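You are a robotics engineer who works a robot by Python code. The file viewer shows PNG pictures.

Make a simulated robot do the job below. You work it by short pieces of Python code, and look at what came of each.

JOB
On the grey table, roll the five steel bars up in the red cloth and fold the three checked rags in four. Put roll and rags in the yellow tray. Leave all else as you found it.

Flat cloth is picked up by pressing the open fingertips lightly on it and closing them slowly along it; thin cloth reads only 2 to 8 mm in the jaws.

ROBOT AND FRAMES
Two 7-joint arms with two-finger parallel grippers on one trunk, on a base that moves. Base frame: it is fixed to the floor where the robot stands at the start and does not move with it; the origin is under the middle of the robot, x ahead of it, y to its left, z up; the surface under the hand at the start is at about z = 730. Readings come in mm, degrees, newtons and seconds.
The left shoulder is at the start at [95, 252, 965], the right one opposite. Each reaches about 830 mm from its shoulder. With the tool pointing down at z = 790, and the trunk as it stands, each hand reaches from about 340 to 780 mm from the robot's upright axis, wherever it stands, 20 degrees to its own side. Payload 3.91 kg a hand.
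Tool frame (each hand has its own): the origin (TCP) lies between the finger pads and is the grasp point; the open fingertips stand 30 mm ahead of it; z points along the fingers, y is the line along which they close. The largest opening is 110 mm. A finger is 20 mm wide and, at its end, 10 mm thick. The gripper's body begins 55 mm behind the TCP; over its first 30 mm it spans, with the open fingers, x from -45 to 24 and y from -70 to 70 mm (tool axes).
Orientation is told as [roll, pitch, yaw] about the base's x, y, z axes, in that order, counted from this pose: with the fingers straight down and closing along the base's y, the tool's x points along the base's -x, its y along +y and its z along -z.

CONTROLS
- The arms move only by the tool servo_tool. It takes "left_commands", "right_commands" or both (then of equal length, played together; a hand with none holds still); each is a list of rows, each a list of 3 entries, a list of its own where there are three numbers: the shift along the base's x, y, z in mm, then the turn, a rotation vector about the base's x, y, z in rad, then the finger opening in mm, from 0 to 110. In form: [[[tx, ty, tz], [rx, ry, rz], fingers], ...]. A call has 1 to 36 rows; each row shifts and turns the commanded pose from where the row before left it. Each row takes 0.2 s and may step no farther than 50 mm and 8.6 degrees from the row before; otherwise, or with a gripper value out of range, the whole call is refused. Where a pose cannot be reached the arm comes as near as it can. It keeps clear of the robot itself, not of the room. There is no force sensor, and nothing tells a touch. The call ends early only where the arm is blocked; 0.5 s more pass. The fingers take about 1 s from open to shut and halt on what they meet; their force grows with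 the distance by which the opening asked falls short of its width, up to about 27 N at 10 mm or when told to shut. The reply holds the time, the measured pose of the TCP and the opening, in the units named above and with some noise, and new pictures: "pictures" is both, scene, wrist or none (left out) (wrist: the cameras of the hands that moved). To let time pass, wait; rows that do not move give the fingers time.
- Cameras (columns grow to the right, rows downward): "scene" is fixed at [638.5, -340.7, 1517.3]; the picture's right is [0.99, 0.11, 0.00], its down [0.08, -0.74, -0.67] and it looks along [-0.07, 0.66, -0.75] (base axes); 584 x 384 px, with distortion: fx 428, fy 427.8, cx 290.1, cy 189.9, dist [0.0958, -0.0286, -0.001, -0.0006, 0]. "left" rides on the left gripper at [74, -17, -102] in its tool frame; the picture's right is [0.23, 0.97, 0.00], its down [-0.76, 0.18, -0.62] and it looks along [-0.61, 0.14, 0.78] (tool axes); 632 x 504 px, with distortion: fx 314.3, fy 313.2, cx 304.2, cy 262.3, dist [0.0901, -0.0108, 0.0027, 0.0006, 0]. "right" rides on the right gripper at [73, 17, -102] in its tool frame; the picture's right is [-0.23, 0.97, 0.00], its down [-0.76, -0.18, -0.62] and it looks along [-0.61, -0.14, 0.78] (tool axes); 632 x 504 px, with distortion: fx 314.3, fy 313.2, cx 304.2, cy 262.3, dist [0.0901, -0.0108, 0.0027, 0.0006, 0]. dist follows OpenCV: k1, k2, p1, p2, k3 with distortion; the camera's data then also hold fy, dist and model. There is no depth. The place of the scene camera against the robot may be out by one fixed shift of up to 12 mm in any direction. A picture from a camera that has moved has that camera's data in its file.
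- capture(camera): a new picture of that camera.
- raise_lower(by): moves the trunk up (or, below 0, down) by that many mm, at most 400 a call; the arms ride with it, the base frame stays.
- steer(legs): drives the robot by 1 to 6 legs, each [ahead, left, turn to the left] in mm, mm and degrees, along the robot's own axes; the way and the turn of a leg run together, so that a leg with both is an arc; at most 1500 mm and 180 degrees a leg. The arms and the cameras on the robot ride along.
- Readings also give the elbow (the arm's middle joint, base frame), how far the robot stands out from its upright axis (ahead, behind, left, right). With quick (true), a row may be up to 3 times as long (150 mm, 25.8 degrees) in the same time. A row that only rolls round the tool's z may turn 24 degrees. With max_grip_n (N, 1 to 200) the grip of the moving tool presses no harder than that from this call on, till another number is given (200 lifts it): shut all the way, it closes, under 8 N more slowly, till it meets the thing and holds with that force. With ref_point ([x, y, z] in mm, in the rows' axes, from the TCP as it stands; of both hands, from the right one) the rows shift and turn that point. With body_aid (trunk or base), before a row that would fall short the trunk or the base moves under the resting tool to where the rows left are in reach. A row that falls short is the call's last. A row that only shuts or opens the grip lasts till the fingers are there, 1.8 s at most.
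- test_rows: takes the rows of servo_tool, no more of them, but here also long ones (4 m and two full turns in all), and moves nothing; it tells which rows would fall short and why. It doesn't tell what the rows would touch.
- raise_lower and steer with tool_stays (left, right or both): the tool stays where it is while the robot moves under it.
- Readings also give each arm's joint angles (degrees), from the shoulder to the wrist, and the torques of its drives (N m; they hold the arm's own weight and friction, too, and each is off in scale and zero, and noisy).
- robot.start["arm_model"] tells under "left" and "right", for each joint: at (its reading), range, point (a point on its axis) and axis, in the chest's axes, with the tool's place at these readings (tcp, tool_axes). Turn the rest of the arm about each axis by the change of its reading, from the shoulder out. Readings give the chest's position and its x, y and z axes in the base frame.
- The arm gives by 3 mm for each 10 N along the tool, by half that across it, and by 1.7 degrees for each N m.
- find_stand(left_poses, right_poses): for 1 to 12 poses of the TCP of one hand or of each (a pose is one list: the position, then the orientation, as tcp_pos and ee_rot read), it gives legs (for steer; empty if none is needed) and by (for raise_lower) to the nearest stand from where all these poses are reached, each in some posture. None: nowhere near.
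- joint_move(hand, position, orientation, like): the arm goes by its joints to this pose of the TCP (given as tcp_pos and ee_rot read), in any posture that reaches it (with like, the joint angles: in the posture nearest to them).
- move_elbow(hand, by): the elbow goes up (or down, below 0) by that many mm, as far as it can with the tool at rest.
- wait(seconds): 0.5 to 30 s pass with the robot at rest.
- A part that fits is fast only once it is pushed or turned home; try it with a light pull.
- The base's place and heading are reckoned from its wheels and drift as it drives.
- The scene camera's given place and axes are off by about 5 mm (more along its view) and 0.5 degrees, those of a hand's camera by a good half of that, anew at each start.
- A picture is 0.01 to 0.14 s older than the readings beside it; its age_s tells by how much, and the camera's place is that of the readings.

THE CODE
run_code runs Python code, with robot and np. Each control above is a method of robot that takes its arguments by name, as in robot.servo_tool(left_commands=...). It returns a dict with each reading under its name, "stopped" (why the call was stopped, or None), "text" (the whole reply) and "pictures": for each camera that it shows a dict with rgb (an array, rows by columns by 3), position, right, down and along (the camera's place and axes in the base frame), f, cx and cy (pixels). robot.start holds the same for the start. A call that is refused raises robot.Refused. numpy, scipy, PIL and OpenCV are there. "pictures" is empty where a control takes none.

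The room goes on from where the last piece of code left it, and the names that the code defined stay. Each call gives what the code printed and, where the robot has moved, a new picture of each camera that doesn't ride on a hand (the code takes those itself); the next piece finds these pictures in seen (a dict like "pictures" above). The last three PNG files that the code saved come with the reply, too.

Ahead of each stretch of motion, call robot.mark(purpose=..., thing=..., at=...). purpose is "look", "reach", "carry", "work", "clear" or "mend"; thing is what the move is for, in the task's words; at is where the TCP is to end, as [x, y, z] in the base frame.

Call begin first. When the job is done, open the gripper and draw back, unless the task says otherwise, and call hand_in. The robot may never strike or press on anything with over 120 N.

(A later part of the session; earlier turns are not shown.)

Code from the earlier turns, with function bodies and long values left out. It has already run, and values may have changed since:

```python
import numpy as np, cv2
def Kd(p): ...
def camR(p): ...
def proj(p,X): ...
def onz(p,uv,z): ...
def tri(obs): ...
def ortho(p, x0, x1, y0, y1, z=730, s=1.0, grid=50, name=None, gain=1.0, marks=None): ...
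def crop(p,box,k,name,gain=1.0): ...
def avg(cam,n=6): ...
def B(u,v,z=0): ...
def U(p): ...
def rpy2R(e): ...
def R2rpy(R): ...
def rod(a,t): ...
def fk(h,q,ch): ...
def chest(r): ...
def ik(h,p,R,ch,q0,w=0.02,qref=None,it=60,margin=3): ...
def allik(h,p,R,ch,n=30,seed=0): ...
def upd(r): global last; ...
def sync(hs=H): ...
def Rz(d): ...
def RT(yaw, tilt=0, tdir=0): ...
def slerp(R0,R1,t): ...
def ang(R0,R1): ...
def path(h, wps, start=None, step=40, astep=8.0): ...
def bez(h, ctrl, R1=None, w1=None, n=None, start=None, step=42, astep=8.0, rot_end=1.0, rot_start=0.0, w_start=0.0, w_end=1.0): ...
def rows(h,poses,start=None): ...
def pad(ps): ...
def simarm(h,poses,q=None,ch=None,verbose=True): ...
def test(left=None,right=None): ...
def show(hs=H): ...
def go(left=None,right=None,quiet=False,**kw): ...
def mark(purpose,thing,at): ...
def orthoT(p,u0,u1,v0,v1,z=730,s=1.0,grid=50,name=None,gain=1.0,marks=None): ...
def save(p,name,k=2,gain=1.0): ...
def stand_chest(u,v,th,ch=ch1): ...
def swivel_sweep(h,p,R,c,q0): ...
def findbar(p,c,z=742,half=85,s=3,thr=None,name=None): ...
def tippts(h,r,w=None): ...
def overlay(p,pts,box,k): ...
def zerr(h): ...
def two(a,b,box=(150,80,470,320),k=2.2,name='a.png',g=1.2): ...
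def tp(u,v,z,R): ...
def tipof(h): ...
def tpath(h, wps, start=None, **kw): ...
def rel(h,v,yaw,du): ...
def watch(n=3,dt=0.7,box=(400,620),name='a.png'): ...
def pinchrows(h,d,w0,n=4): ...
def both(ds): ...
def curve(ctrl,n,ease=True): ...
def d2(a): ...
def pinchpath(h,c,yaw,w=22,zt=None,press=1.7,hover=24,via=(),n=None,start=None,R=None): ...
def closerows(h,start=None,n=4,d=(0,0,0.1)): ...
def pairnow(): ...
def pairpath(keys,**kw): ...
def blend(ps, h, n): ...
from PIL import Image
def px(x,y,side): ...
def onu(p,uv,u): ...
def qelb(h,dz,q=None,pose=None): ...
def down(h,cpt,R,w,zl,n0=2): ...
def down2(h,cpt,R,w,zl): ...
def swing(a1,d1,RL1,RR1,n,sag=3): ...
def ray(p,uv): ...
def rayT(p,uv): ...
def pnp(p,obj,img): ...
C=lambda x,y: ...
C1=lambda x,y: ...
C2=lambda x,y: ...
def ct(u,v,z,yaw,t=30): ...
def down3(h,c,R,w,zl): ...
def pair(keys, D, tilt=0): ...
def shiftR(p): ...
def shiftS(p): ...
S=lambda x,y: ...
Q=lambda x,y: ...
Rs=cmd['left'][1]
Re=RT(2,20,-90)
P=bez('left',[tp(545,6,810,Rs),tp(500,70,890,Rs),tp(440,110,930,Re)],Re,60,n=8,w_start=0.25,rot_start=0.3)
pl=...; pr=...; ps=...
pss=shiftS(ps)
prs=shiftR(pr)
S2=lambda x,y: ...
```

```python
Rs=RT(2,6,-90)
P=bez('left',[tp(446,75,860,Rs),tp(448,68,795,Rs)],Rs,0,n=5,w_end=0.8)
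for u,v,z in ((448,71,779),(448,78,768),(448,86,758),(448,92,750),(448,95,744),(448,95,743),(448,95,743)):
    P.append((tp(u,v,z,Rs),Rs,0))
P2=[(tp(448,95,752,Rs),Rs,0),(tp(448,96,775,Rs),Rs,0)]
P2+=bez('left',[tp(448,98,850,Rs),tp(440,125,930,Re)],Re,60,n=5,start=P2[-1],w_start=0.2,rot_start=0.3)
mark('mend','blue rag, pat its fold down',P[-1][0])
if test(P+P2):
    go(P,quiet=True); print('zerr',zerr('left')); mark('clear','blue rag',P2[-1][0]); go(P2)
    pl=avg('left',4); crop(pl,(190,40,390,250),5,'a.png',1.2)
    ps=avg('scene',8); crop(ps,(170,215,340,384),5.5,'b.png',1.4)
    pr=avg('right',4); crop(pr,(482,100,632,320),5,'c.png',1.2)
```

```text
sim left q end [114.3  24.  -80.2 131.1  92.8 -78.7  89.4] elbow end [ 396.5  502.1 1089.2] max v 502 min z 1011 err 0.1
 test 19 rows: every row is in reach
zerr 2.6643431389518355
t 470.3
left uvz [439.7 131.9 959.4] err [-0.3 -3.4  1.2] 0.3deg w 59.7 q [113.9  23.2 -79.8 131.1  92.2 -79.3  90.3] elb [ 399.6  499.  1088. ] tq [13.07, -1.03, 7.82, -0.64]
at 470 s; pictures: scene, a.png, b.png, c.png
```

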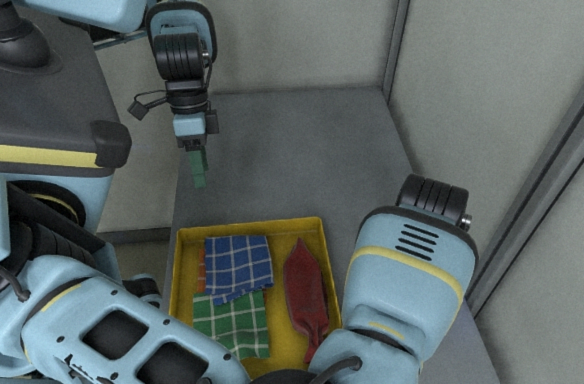

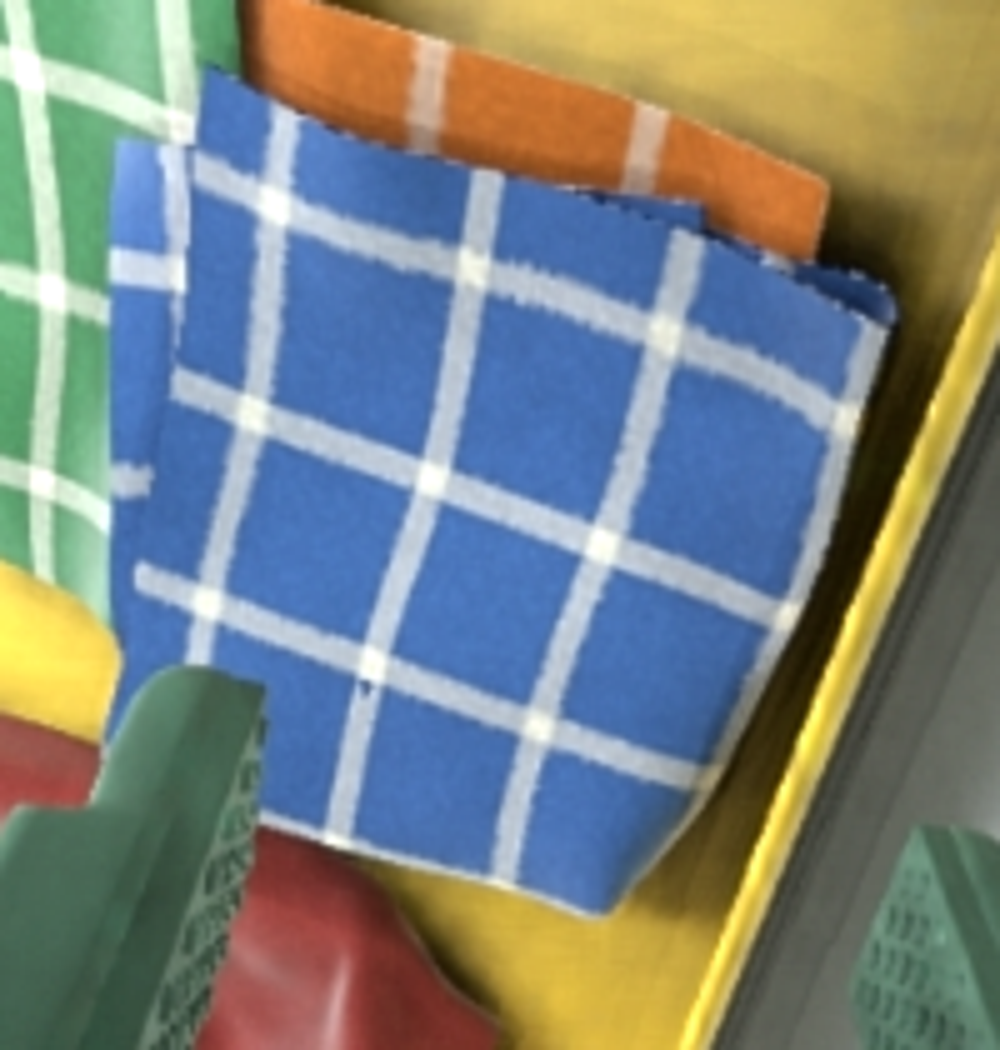

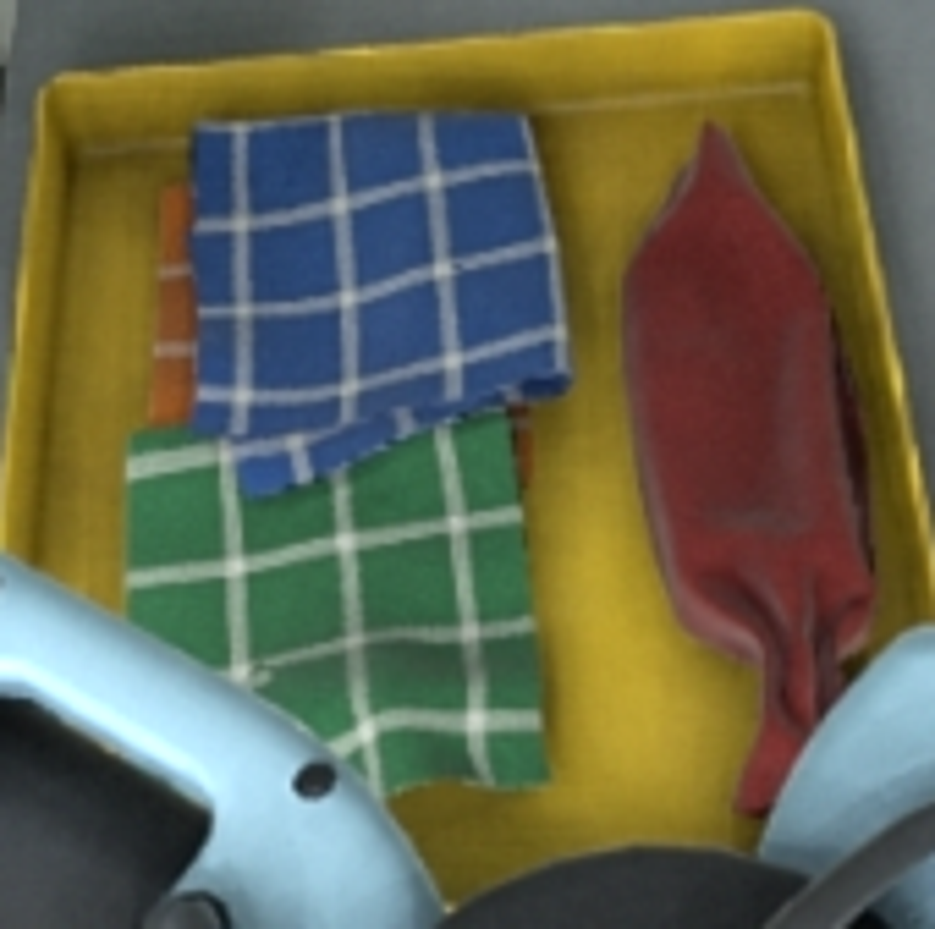

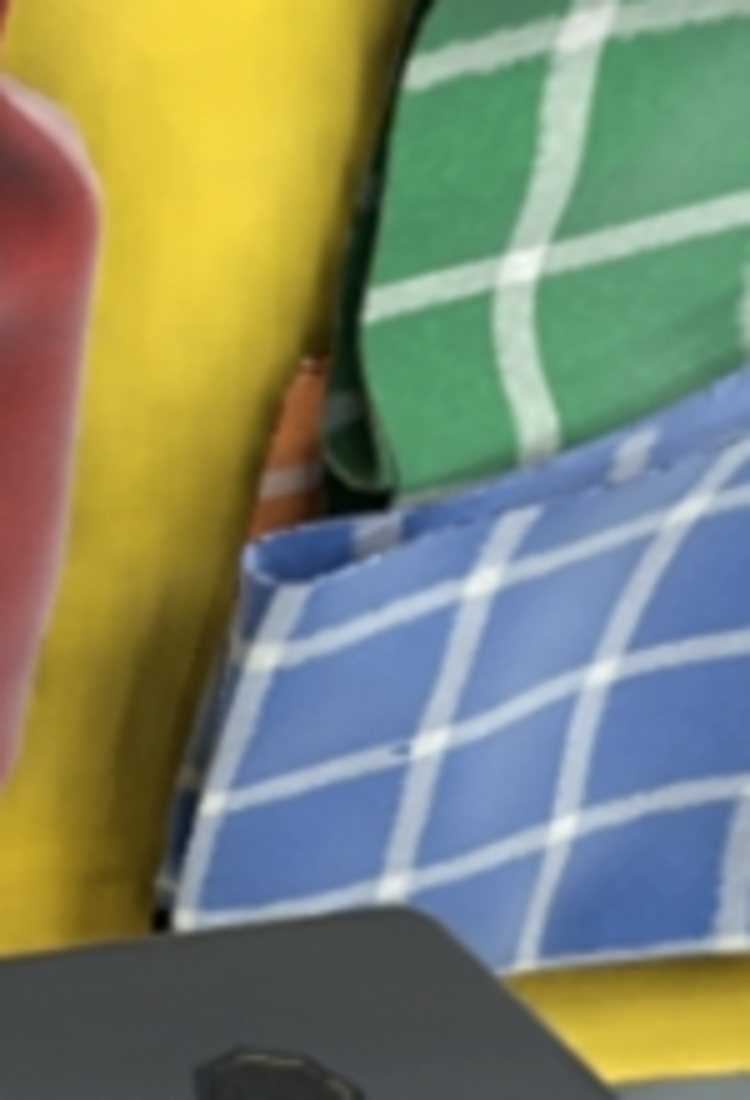

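```python
p0=robot.start['pictures']['scene']; ps=avg('scene',6)
Image.fromarray(np.hstack([np.array(crop(x,(0,0,584,384),1.5,'tmp.jpg',1.25)) for x in (p0,ps)])).save('a.png')
pl=avg('left',4); orthoT(pl,350,690,-210,150,z=750,s=3,name='b.png',gain=1.1)
pr=avg('right',4); crop(pr,(0,0,632,400),2,'c.png',1.1)
show()
```

```text
left uvz [439.7 131.9 959.4] err [-0.3 -3.4  1.2] 0.3deg w 59.7 q [113.9  23.2 -79.8 131.1  92.2 -79.3  90.3] elb [ 399.6  499.  1088. ] tq [13.07, -1.03, 7.82, -0.64]
right uvz [ 744.9 -150.1  931.5] err [-0.1 -0.1  1.5] 0.3deg w 49.8 q [ 139.1   63.2 -114.   103.7   97.5  -81.9  -32.4] elb [ 556.4 -392.8 1158.9] tq [19.93, -3.81, 9.02, -0.6]
at 470 s; pictures: a.png, b.png, c.png
```

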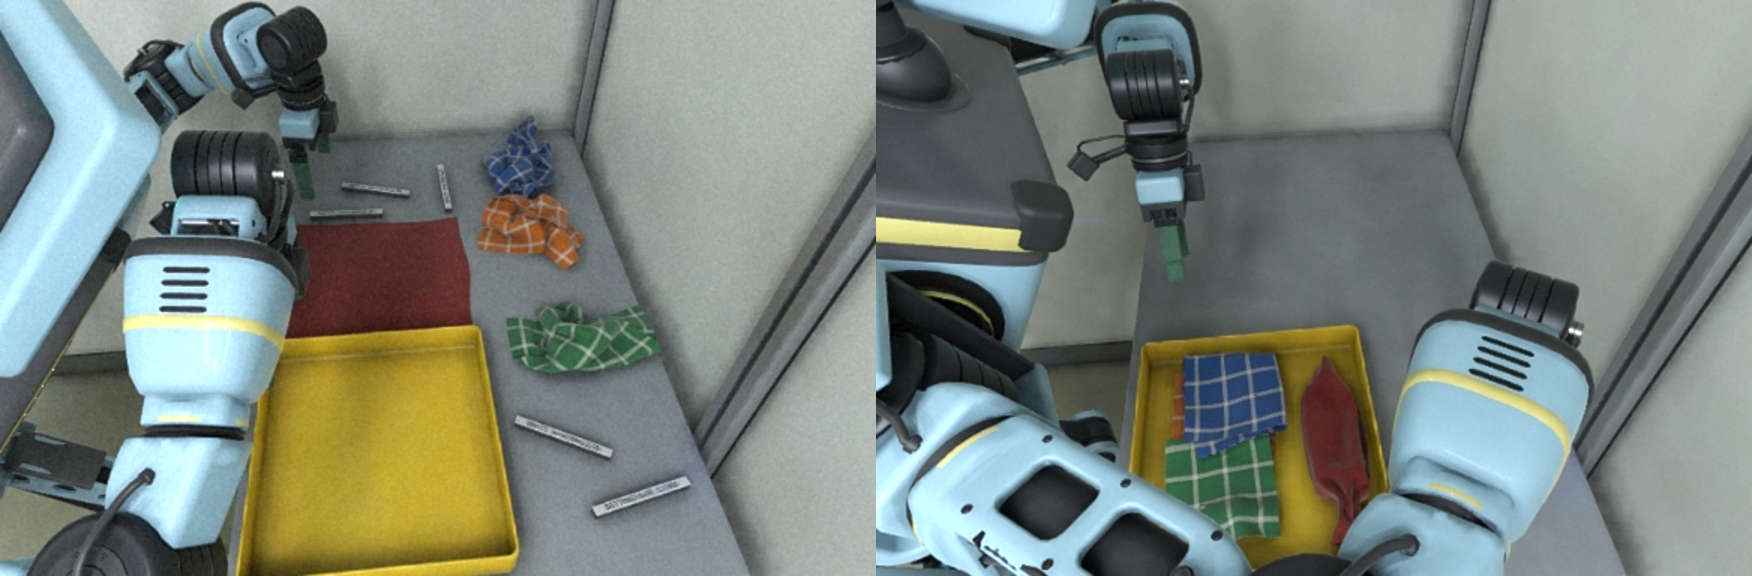

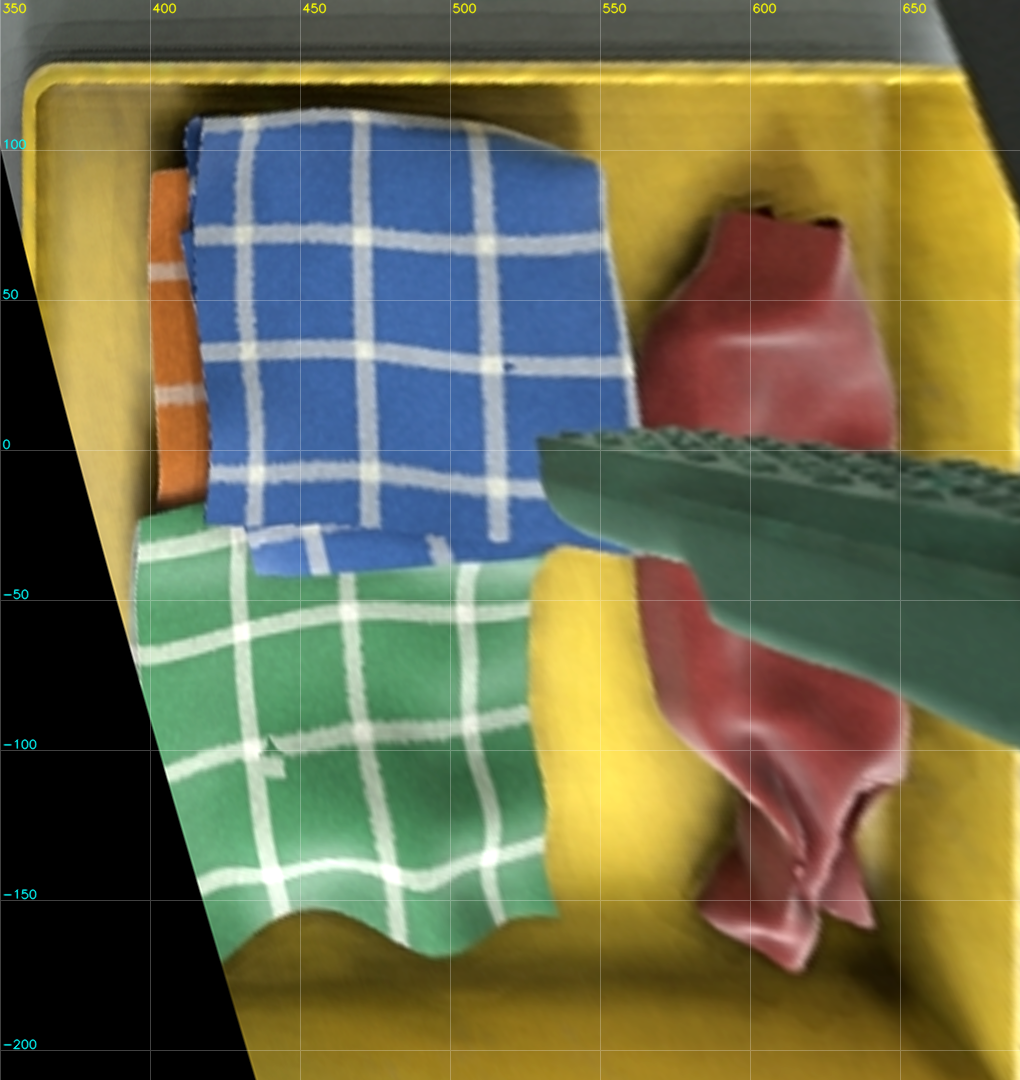

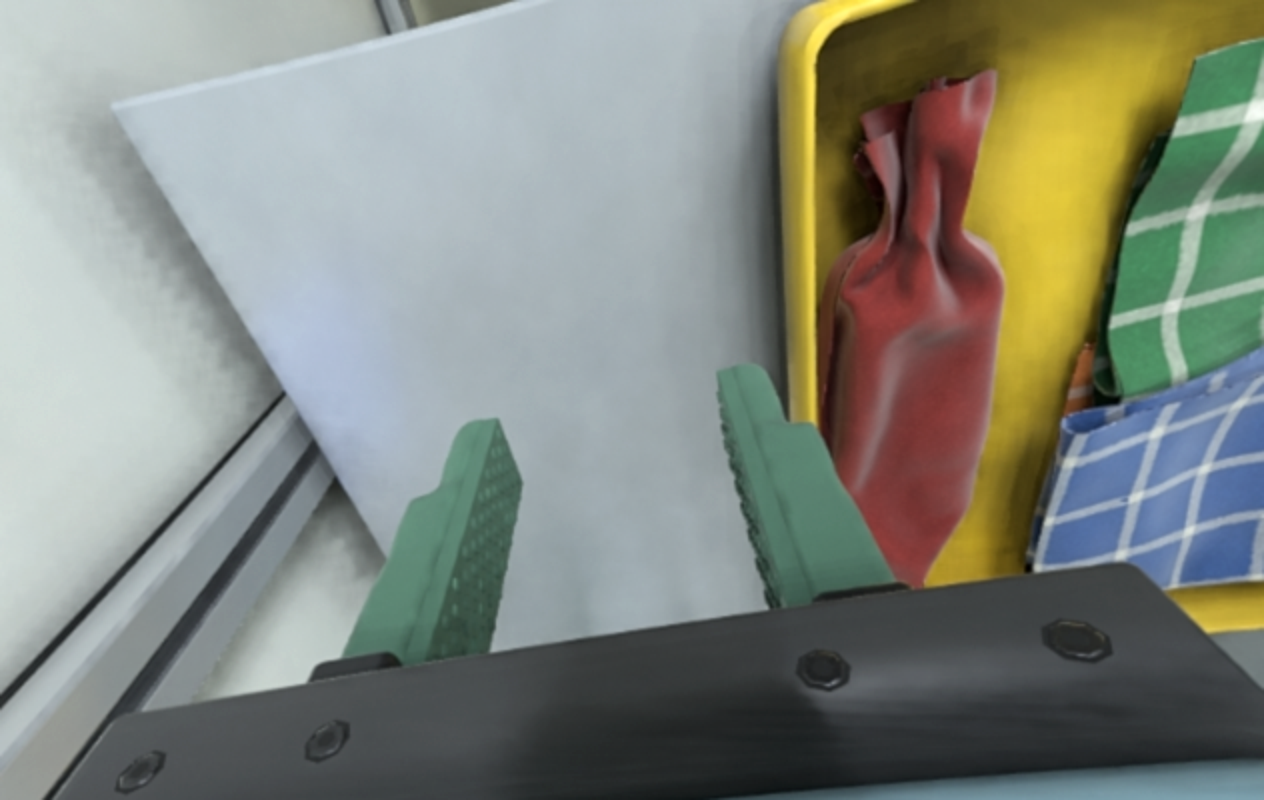

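Request:
hand_in()

```text
Handed in.
```

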